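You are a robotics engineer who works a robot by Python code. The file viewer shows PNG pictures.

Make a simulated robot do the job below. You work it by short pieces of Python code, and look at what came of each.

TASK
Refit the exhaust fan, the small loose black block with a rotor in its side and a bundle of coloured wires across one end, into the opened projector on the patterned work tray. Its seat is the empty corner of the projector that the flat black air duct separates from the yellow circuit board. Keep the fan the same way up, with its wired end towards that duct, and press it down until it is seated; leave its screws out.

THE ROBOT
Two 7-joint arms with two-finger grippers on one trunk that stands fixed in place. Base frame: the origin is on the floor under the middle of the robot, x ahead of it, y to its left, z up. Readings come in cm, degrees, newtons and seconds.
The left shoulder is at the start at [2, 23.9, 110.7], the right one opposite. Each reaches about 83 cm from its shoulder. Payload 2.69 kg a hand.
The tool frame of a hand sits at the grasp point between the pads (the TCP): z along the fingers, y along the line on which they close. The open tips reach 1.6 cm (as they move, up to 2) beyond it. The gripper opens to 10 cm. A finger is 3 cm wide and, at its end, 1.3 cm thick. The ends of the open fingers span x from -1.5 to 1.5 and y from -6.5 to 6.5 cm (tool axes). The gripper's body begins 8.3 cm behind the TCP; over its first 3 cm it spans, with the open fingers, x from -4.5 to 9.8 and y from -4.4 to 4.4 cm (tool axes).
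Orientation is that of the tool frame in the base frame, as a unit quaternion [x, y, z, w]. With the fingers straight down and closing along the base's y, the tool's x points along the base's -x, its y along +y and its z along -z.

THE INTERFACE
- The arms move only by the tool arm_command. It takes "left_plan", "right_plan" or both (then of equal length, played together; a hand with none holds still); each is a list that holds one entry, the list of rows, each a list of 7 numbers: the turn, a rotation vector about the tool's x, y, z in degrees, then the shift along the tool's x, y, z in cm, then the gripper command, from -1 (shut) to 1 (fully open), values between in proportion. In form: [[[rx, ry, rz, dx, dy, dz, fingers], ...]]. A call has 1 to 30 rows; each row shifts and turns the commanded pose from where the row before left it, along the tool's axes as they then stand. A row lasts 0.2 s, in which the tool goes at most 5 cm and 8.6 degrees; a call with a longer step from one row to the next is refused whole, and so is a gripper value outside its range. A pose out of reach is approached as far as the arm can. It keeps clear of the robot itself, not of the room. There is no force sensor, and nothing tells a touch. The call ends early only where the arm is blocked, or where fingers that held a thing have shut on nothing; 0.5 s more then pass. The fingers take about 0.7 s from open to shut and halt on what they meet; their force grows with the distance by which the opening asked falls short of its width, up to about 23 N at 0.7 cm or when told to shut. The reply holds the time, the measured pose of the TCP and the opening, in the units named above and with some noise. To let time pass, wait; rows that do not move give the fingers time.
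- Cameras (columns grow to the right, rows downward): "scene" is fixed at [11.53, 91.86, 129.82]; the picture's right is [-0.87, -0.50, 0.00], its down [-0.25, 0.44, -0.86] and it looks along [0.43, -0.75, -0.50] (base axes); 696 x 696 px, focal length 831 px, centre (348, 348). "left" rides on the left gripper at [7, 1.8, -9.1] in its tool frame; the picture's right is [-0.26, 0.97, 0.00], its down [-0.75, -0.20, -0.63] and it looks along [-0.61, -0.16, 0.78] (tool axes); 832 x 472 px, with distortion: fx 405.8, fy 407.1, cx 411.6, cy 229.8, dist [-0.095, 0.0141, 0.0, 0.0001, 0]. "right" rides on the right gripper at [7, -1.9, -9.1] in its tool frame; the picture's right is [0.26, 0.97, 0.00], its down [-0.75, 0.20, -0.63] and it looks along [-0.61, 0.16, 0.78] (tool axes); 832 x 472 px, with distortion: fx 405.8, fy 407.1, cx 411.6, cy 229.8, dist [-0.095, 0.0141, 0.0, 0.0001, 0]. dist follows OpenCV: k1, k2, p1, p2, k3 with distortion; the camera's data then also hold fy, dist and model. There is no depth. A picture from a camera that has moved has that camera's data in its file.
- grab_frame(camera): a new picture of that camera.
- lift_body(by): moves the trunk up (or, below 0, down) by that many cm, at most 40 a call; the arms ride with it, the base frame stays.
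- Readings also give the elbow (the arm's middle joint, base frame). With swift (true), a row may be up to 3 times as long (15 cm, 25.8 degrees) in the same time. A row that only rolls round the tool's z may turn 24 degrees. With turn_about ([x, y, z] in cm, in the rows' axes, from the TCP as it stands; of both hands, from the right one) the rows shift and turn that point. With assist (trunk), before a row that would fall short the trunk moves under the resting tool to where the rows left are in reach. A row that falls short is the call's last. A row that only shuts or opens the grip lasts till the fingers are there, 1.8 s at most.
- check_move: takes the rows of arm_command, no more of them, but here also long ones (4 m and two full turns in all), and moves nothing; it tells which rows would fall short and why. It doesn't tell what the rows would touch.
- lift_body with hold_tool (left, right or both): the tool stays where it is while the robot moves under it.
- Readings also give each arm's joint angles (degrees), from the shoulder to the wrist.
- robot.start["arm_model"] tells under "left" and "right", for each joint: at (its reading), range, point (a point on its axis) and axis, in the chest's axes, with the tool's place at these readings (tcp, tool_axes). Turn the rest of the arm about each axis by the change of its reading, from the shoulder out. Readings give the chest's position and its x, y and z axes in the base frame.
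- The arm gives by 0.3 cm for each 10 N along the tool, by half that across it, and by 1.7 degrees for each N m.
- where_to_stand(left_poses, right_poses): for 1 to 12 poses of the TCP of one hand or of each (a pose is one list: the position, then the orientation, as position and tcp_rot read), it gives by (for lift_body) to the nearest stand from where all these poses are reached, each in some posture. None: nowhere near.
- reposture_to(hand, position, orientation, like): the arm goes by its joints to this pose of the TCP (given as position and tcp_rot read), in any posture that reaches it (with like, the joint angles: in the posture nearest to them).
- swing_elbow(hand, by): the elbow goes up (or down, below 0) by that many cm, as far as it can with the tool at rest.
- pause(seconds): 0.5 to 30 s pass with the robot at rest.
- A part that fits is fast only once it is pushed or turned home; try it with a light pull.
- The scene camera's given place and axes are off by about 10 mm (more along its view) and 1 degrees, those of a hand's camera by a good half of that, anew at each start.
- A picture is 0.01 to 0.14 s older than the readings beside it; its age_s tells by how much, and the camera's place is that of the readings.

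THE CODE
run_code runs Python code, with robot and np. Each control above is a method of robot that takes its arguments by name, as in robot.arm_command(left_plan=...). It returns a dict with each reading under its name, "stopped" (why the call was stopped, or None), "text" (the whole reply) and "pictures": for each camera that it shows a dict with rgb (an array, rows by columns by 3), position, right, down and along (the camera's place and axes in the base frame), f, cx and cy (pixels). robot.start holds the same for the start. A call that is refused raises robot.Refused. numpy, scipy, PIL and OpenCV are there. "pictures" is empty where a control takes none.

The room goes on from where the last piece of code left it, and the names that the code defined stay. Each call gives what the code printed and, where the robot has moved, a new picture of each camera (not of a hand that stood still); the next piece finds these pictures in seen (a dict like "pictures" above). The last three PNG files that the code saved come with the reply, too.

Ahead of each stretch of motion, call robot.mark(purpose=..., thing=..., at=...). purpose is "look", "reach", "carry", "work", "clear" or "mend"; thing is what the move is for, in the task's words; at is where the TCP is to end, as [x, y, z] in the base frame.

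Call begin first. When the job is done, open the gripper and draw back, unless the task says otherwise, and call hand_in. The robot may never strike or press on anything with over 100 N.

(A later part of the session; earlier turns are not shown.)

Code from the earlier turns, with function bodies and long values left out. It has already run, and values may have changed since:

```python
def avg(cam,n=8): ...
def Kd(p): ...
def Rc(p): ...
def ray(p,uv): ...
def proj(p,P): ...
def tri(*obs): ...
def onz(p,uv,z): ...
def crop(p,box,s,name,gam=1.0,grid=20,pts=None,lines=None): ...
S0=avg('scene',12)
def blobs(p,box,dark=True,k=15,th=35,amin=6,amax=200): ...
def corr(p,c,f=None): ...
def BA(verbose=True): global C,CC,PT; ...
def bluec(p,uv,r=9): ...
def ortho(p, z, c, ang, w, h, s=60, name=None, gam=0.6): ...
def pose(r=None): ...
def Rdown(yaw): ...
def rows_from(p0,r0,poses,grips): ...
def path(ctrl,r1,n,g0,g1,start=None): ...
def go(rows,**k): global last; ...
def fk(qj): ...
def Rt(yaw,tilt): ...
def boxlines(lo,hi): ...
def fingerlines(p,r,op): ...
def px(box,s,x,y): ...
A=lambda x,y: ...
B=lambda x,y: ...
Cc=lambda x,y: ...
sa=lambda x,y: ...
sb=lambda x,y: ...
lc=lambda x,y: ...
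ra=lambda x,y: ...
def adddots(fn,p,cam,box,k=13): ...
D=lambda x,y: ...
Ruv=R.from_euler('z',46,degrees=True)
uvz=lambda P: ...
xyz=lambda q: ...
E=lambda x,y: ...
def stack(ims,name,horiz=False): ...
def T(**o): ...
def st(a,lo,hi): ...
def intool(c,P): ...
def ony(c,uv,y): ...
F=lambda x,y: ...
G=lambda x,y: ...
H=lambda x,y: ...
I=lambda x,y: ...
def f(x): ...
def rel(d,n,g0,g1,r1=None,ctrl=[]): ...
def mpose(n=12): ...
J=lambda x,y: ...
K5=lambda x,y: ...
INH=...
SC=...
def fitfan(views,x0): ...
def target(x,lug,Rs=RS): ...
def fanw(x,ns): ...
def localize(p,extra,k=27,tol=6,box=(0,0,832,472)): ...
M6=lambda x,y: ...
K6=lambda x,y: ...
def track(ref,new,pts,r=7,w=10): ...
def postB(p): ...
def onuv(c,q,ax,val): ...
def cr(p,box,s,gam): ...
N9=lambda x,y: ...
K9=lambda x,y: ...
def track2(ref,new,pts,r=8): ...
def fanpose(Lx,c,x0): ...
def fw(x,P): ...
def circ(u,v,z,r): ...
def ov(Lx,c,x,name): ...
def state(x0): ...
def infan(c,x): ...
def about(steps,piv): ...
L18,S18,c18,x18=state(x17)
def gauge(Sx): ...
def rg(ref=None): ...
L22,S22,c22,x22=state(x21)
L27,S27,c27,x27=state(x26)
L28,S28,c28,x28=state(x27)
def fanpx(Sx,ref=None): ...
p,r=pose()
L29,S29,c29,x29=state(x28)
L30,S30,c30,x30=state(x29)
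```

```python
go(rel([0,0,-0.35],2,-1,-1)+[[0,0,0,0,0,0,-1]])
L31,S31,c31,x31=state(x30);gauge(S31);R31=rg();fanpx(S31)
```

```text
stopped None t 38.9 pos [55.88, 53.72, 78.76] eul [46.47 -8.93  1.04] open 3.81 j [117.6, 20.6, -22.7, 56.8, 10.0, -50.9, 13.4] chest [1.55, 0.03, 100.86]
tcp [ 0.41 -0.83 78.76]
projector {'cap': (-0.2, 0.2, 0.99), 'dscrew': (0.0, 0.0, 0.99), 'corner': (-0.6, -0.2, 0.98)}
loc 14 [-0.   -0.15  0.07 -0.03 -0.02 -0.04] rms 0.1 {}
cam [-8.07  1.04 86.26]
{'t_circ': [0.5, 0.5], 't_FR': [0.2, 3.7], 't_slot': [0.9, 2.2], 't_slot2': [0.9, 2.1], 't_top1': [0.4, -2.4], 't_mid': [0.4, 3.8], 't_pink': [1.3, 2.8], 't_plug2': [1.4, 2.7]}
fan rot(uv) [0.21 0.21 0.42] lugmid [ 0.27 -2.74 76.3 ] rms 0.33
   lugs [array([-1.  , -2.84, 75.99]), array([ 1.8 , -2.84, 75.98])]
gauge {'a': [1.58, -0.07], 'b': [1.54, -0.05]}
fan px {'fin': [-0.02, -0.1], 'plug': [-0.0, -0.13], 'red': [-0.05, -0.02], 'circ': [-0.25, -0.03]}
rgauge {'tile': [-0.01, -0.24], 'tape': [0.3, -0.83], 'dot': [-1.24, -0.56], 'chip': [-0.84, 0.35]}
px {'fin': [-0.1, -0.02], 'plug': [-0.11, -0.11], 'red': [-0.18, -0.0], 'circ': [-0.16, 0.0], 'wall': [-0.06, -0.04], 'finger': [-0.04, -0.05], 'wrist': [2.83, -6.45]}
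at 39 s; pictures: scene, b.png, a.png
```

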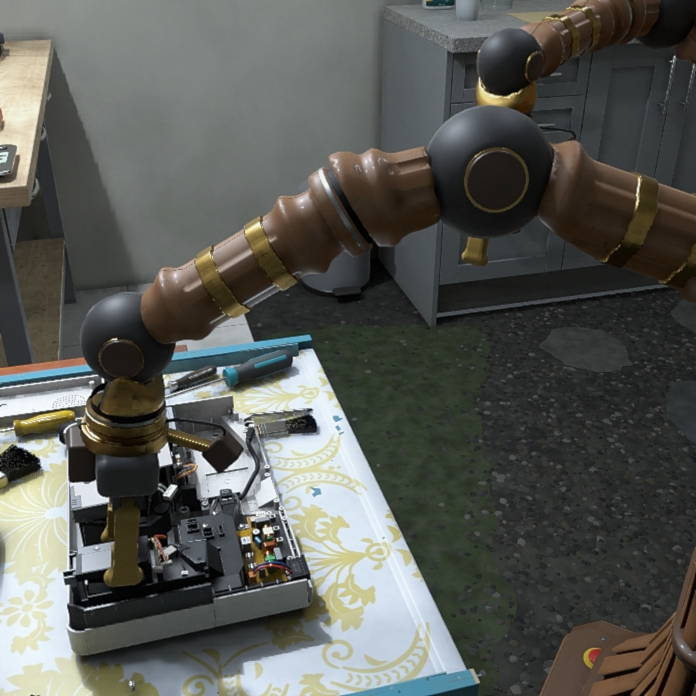

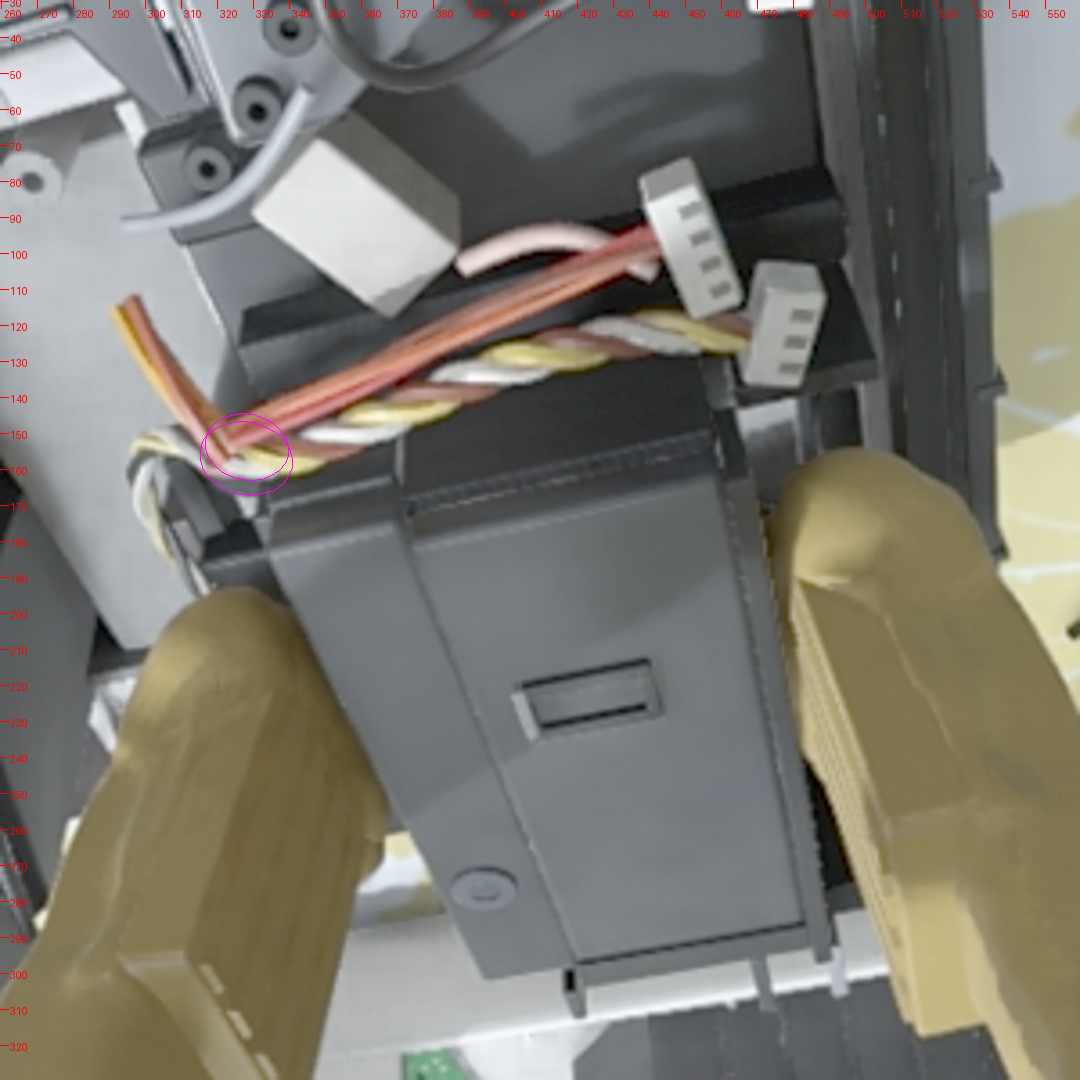

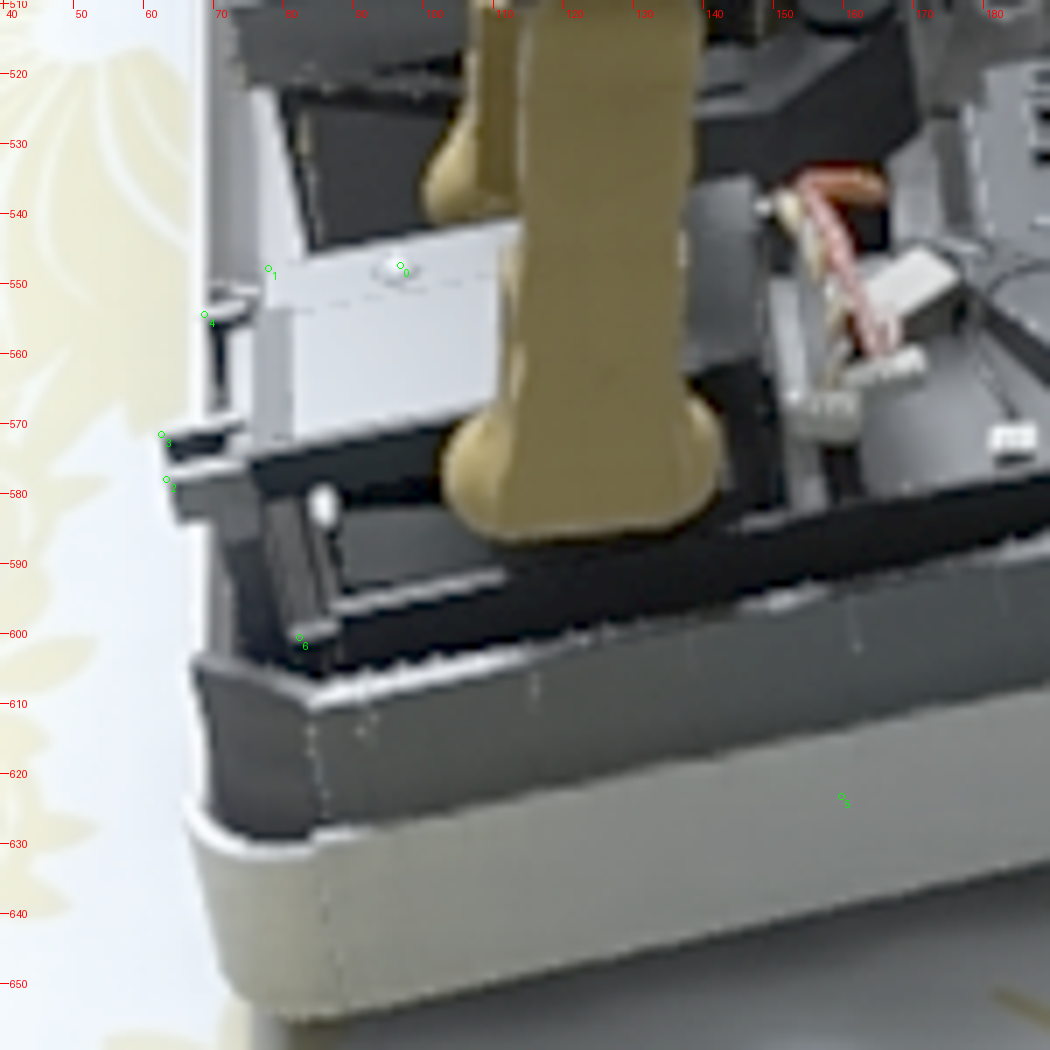

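```python
robot.mark(purpose="work",thing="exhaust fan",at=pose()[0].tolist())
p,r=pose()
go(rows_from(p,r,[(p+Ruv.apply(d),r) for d in [[-0.1,0.02,0.25],[-0.19,0.03,0.5],[-0.19,0.03,0.7],[-0.19,0.03,0.82],[-0.19,0.03,0.88]]],[-1]*5))
L32,S32,c32,x32=state(x31);gauge(S32);R32=rg();fanpx(S32)
```

```text
stopped None t 40.0 pos [55.88, 53.73, 78.76] eul [46.38 -9.1   0.85] open 3.81 j [118.3, 20.5, -22.9, 57.8, 9.9, -50.4, 13.3] chest [1.73, -0.12, 100.69]
tcp [ 0.42 -0.82 78.76]
projector {'cap': (-0.2, 0.2, 0.99), 'dscrew': (0.0, 0.0, 0.99), 'corner': (-0.6, -0.2, 0.97)}
loc 14 [ 0.01 -0.15  0.07 -0.03 -0.02 -0.04] rms 0.1 {}
cam [-8.08  1.05 86.26]
{'t_circ': [0.3, 0.5], 't_FR': [0.1, 3.8], 't_slot': [0.9, 2.3], 't_slot2': [0.8, 2.1], 't_top1': [0.3, -2.4], 't_mid': [0.2, 3.8], 't_pink': [0.8, 3.0], 't_plug2': [1.3, 2.8]}
fan rot(uv) [0.22 0.22 0.43] lugmid [ 0.27 -2.74 76.3 ] rms 0.27
   lugs [array([-1.  , -2.84, 75.99]), array([ 1.8 , -2.84, 75.98])]
gauge {'a': [0.23, 0.21], 'b': [0.24, 0.11]}
fan px {'fin': [-0.02, -0.08], 'plug': [-0.02, -0.06], 'red': [-0.08, -0.02], 'circ': [-0.24, -0.04]}
rgauge {'tile': [0.0, 0.0], 'tape': [0.07, -0.09], 'dot': [-0.16, -0.05], 'chip': [-0.05, 0.04]}
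px {'fin': [-0.1, -0.0], 'plug': [-0.12, -0.05], 'red': [-0.21, 0.02], 'circ': [-0.16, 0.0], 'wall': [-0.06, -0.03], 'finger': [-0.03, -0.07], 'wrist': [4.4, -6.62]}
at 40 s; pictures: scene, b.png, a.png
```

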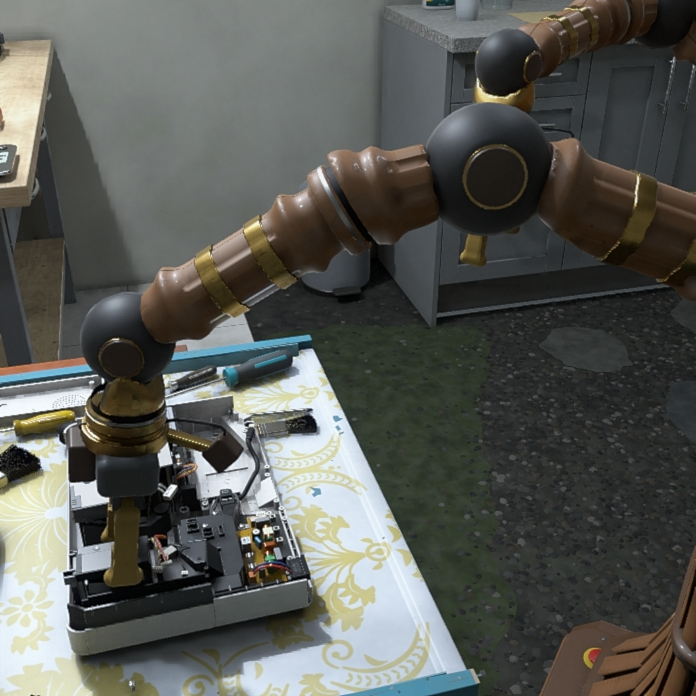

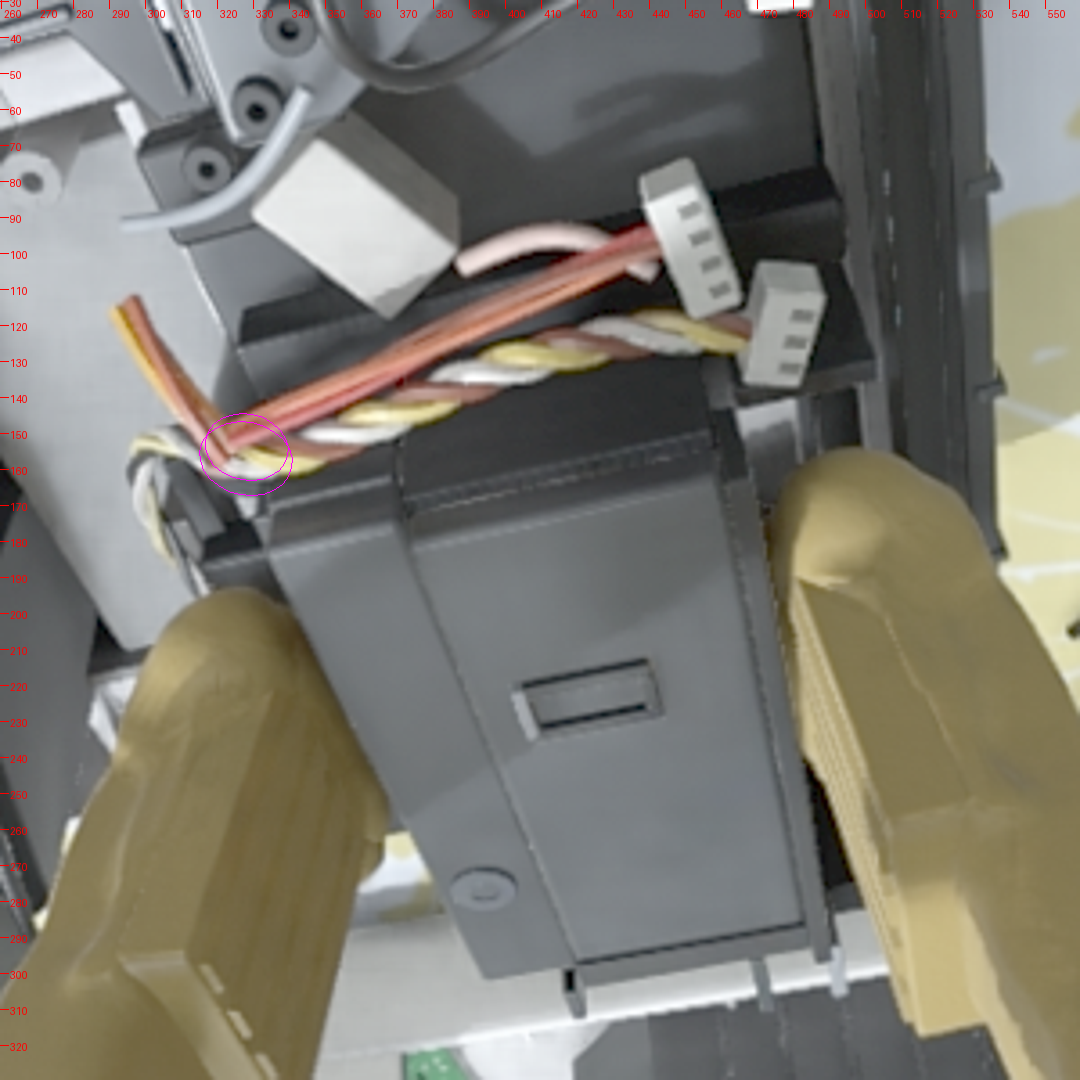

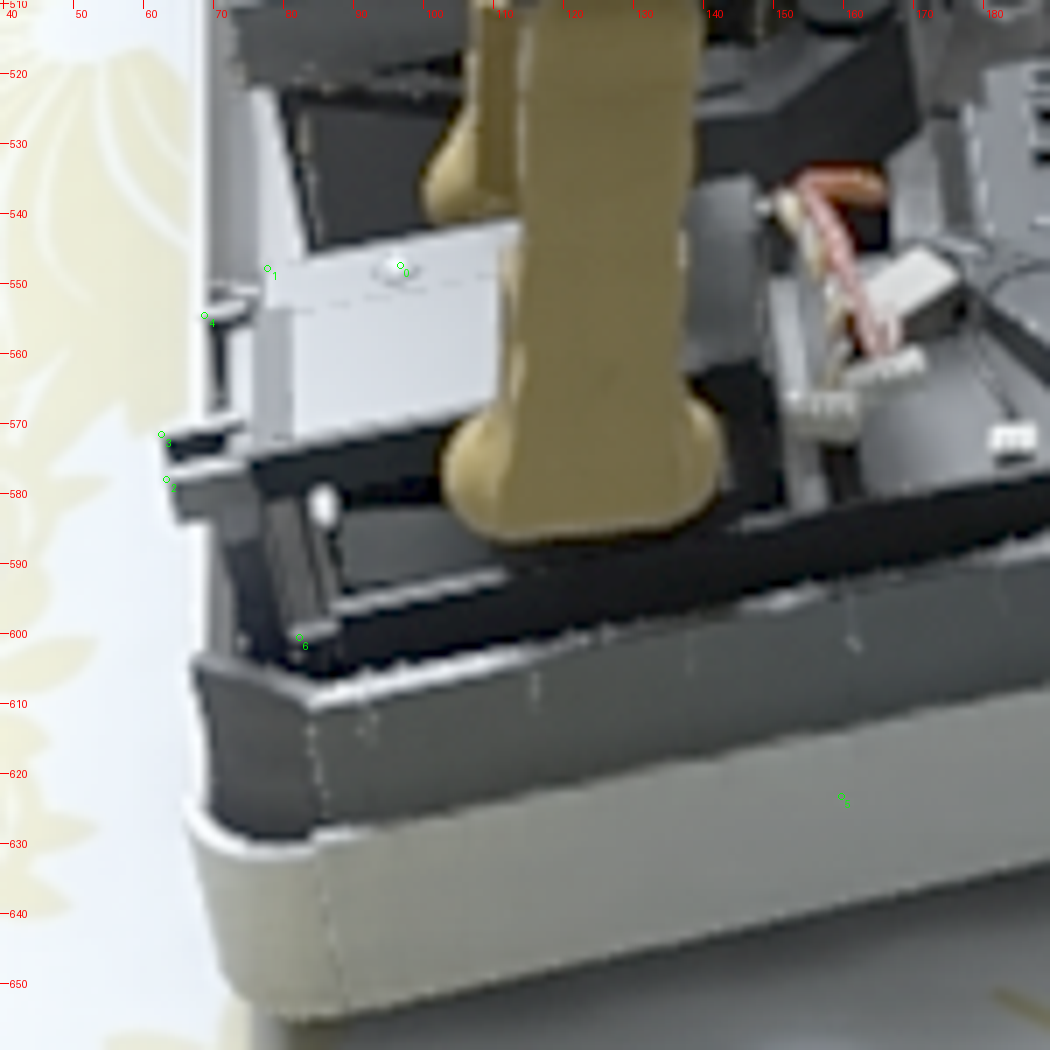

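```python
p,r=pose()
end=p+Ruv.apply([-5,0,11])
robot.mark(purpose="clear",thing="exhaust fan",at=end.tolist())
ds=[[0,0,0],[0,0,0.6],[0,0,1.9],[-0.4,0,3.8],[-1.3,0,6.0],[-2.7,0,8.2],[-4.1,0,10.0],[-5,0,11]]
go(rows_from(p,r,[(p+Ruv.apply(d),r) for d in ds],[-0.04,-0.04,0.05,0.3,0.55,0.8,1,1]))
L33=avg('left',10);S33=avg('scene',12);fanpx(S33)
c33=localize(L33,{},k=21)
ls=[proj(c33,fw(x32,circ(u,7.03,74.68,.4))) for u in(-15.15,-12.35)]
crop(L33,(270,20,520,200),4.5,'b.png',0.55,grid=20,lines=ls,pts=proj(c33,fanw(x32,list(INH)[:10])))
crop(S33,(40,510,220,660),6,'a.png',0.6,grid=20,pts=proj(C['S0'],fanw(x32,list(SC)[:5])))
stack([cr(S0,(0,330,480,696),1.3,1),cr(S33,(0,330,480,696),1.3,1)],'c.png',True)
```

```text
stopped None t 42.5 pos [52.37, 50.32, 90.01] eul [46.37 -9.25  0.91] open 9.96 j [137.1, 12.5, -28.8, 73.6, 9.5, -54.1, 13.1] chest [1.74, -0.09, 100.68]
px {'fin': [-0.08, -0.02], 'plug': [0.0, -0.06], 'red': [-0.18, -0.0], 'circ': [-0.18, -0.0], 'wall': [-0.05, 0.01], 'finger': [-9.3, -8.42], 'wrist': [0.75, -8.54]}
loc 19 [ 0.14 -0.03 -0.05  0.01  0.07 -0.01] rms 0.08 {}
at 42 s; pictures: scene, left, b.png, a.png, c.png
```

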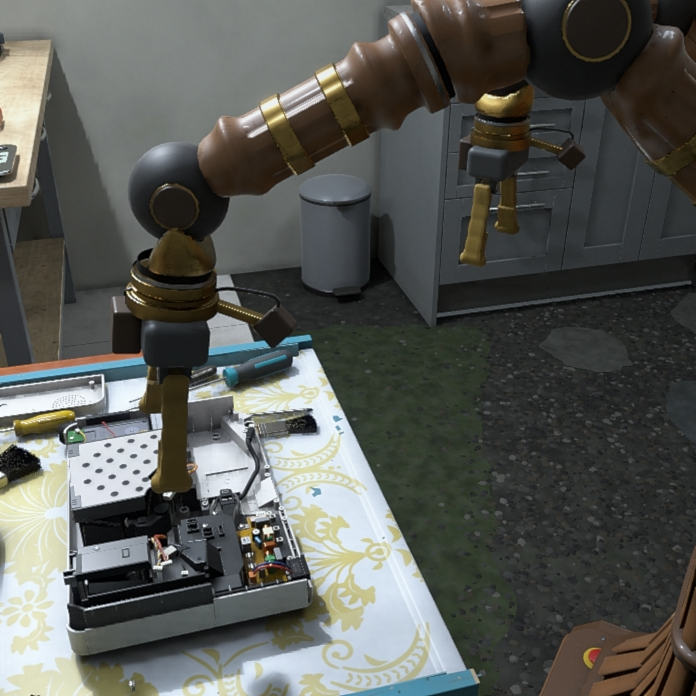

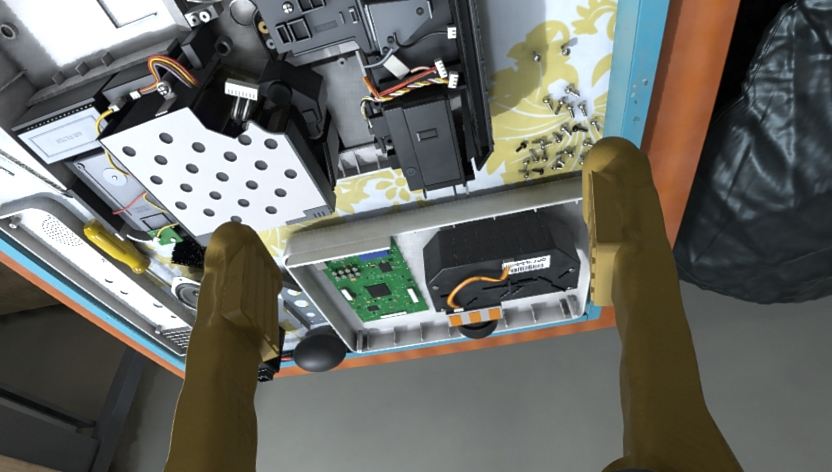

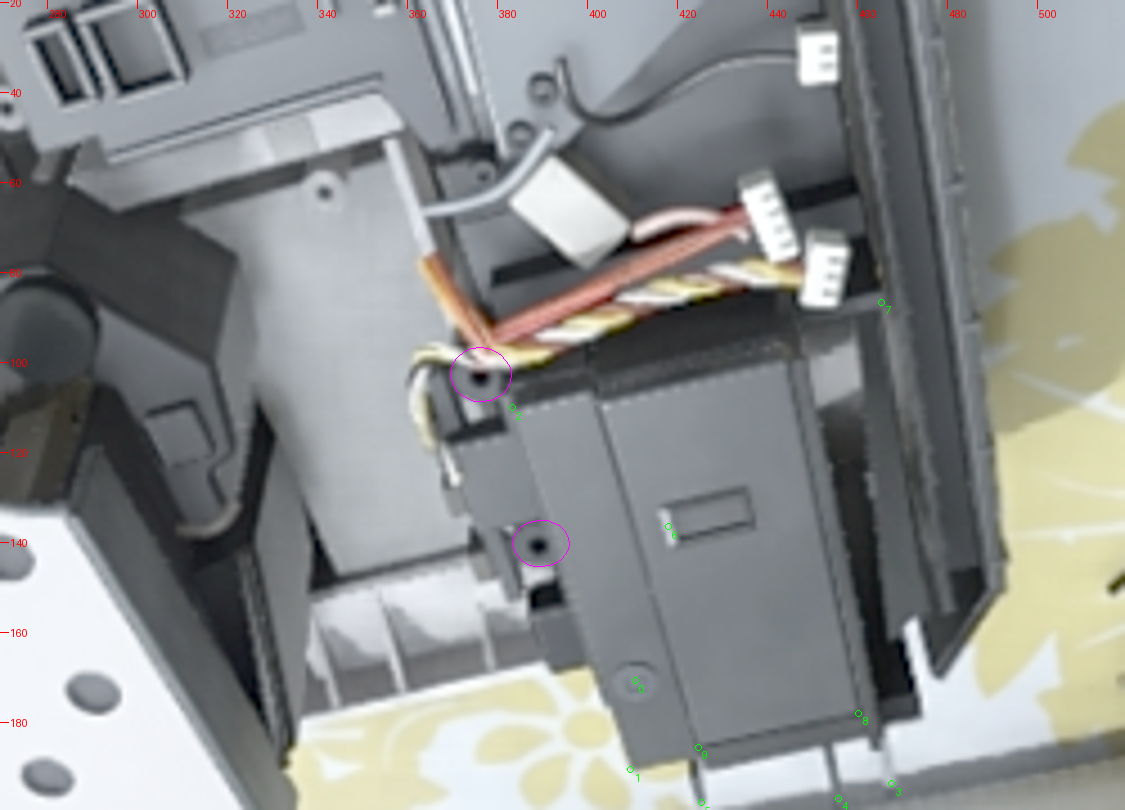

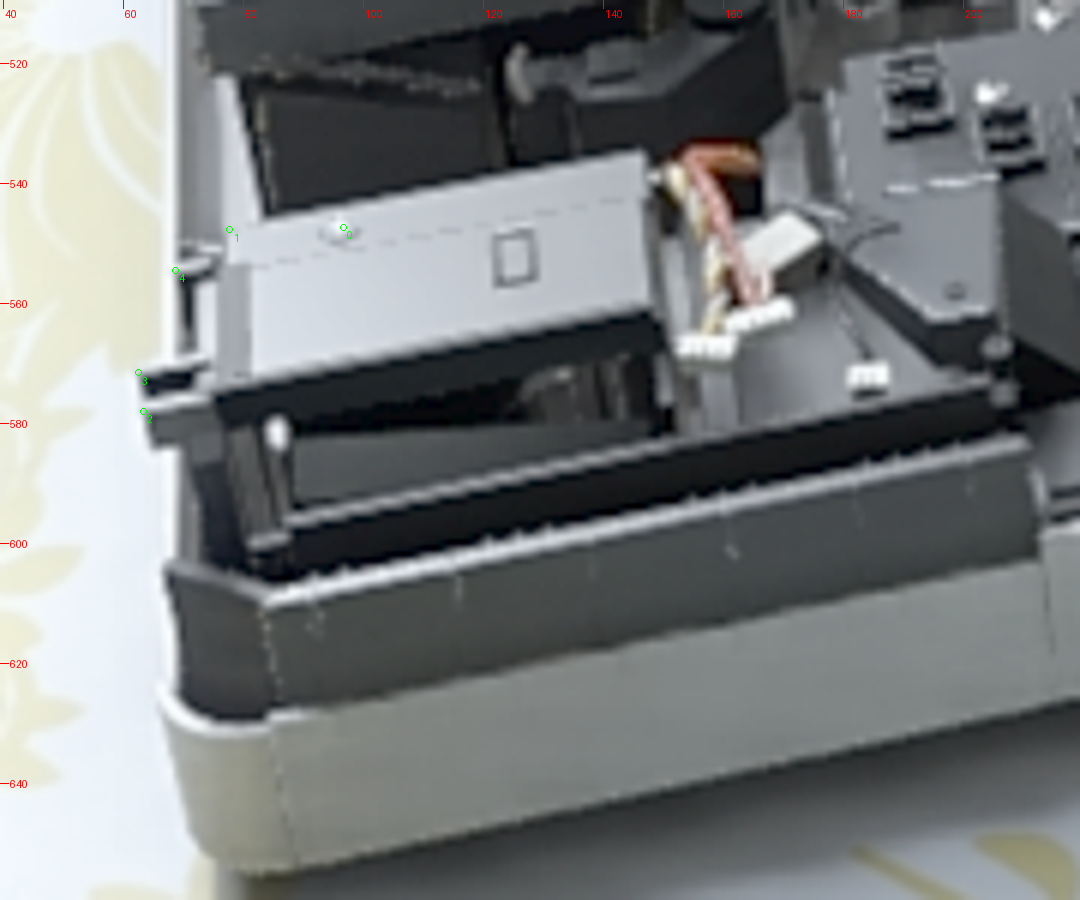

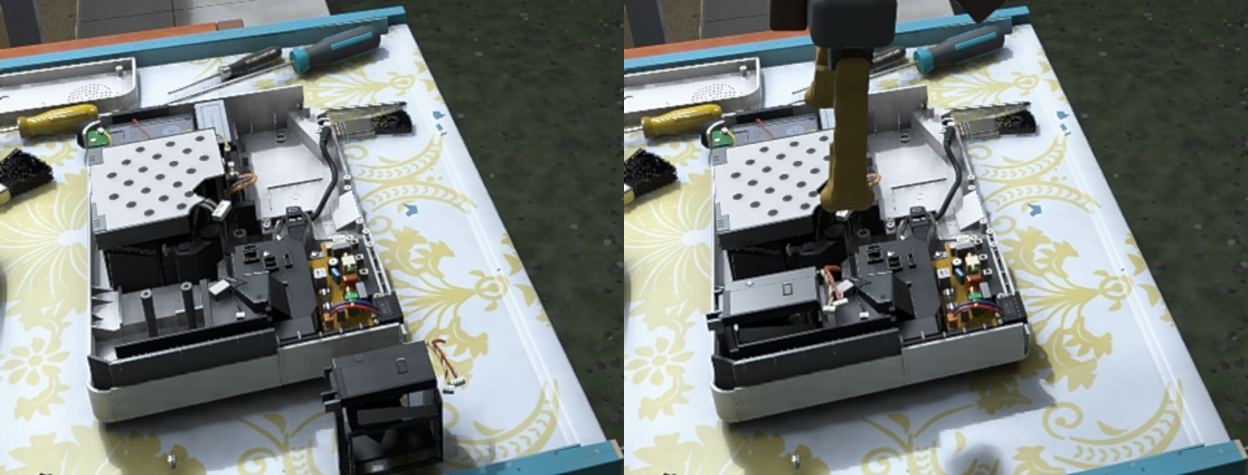

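Request:
hand_in()

```text
Handed in.
```

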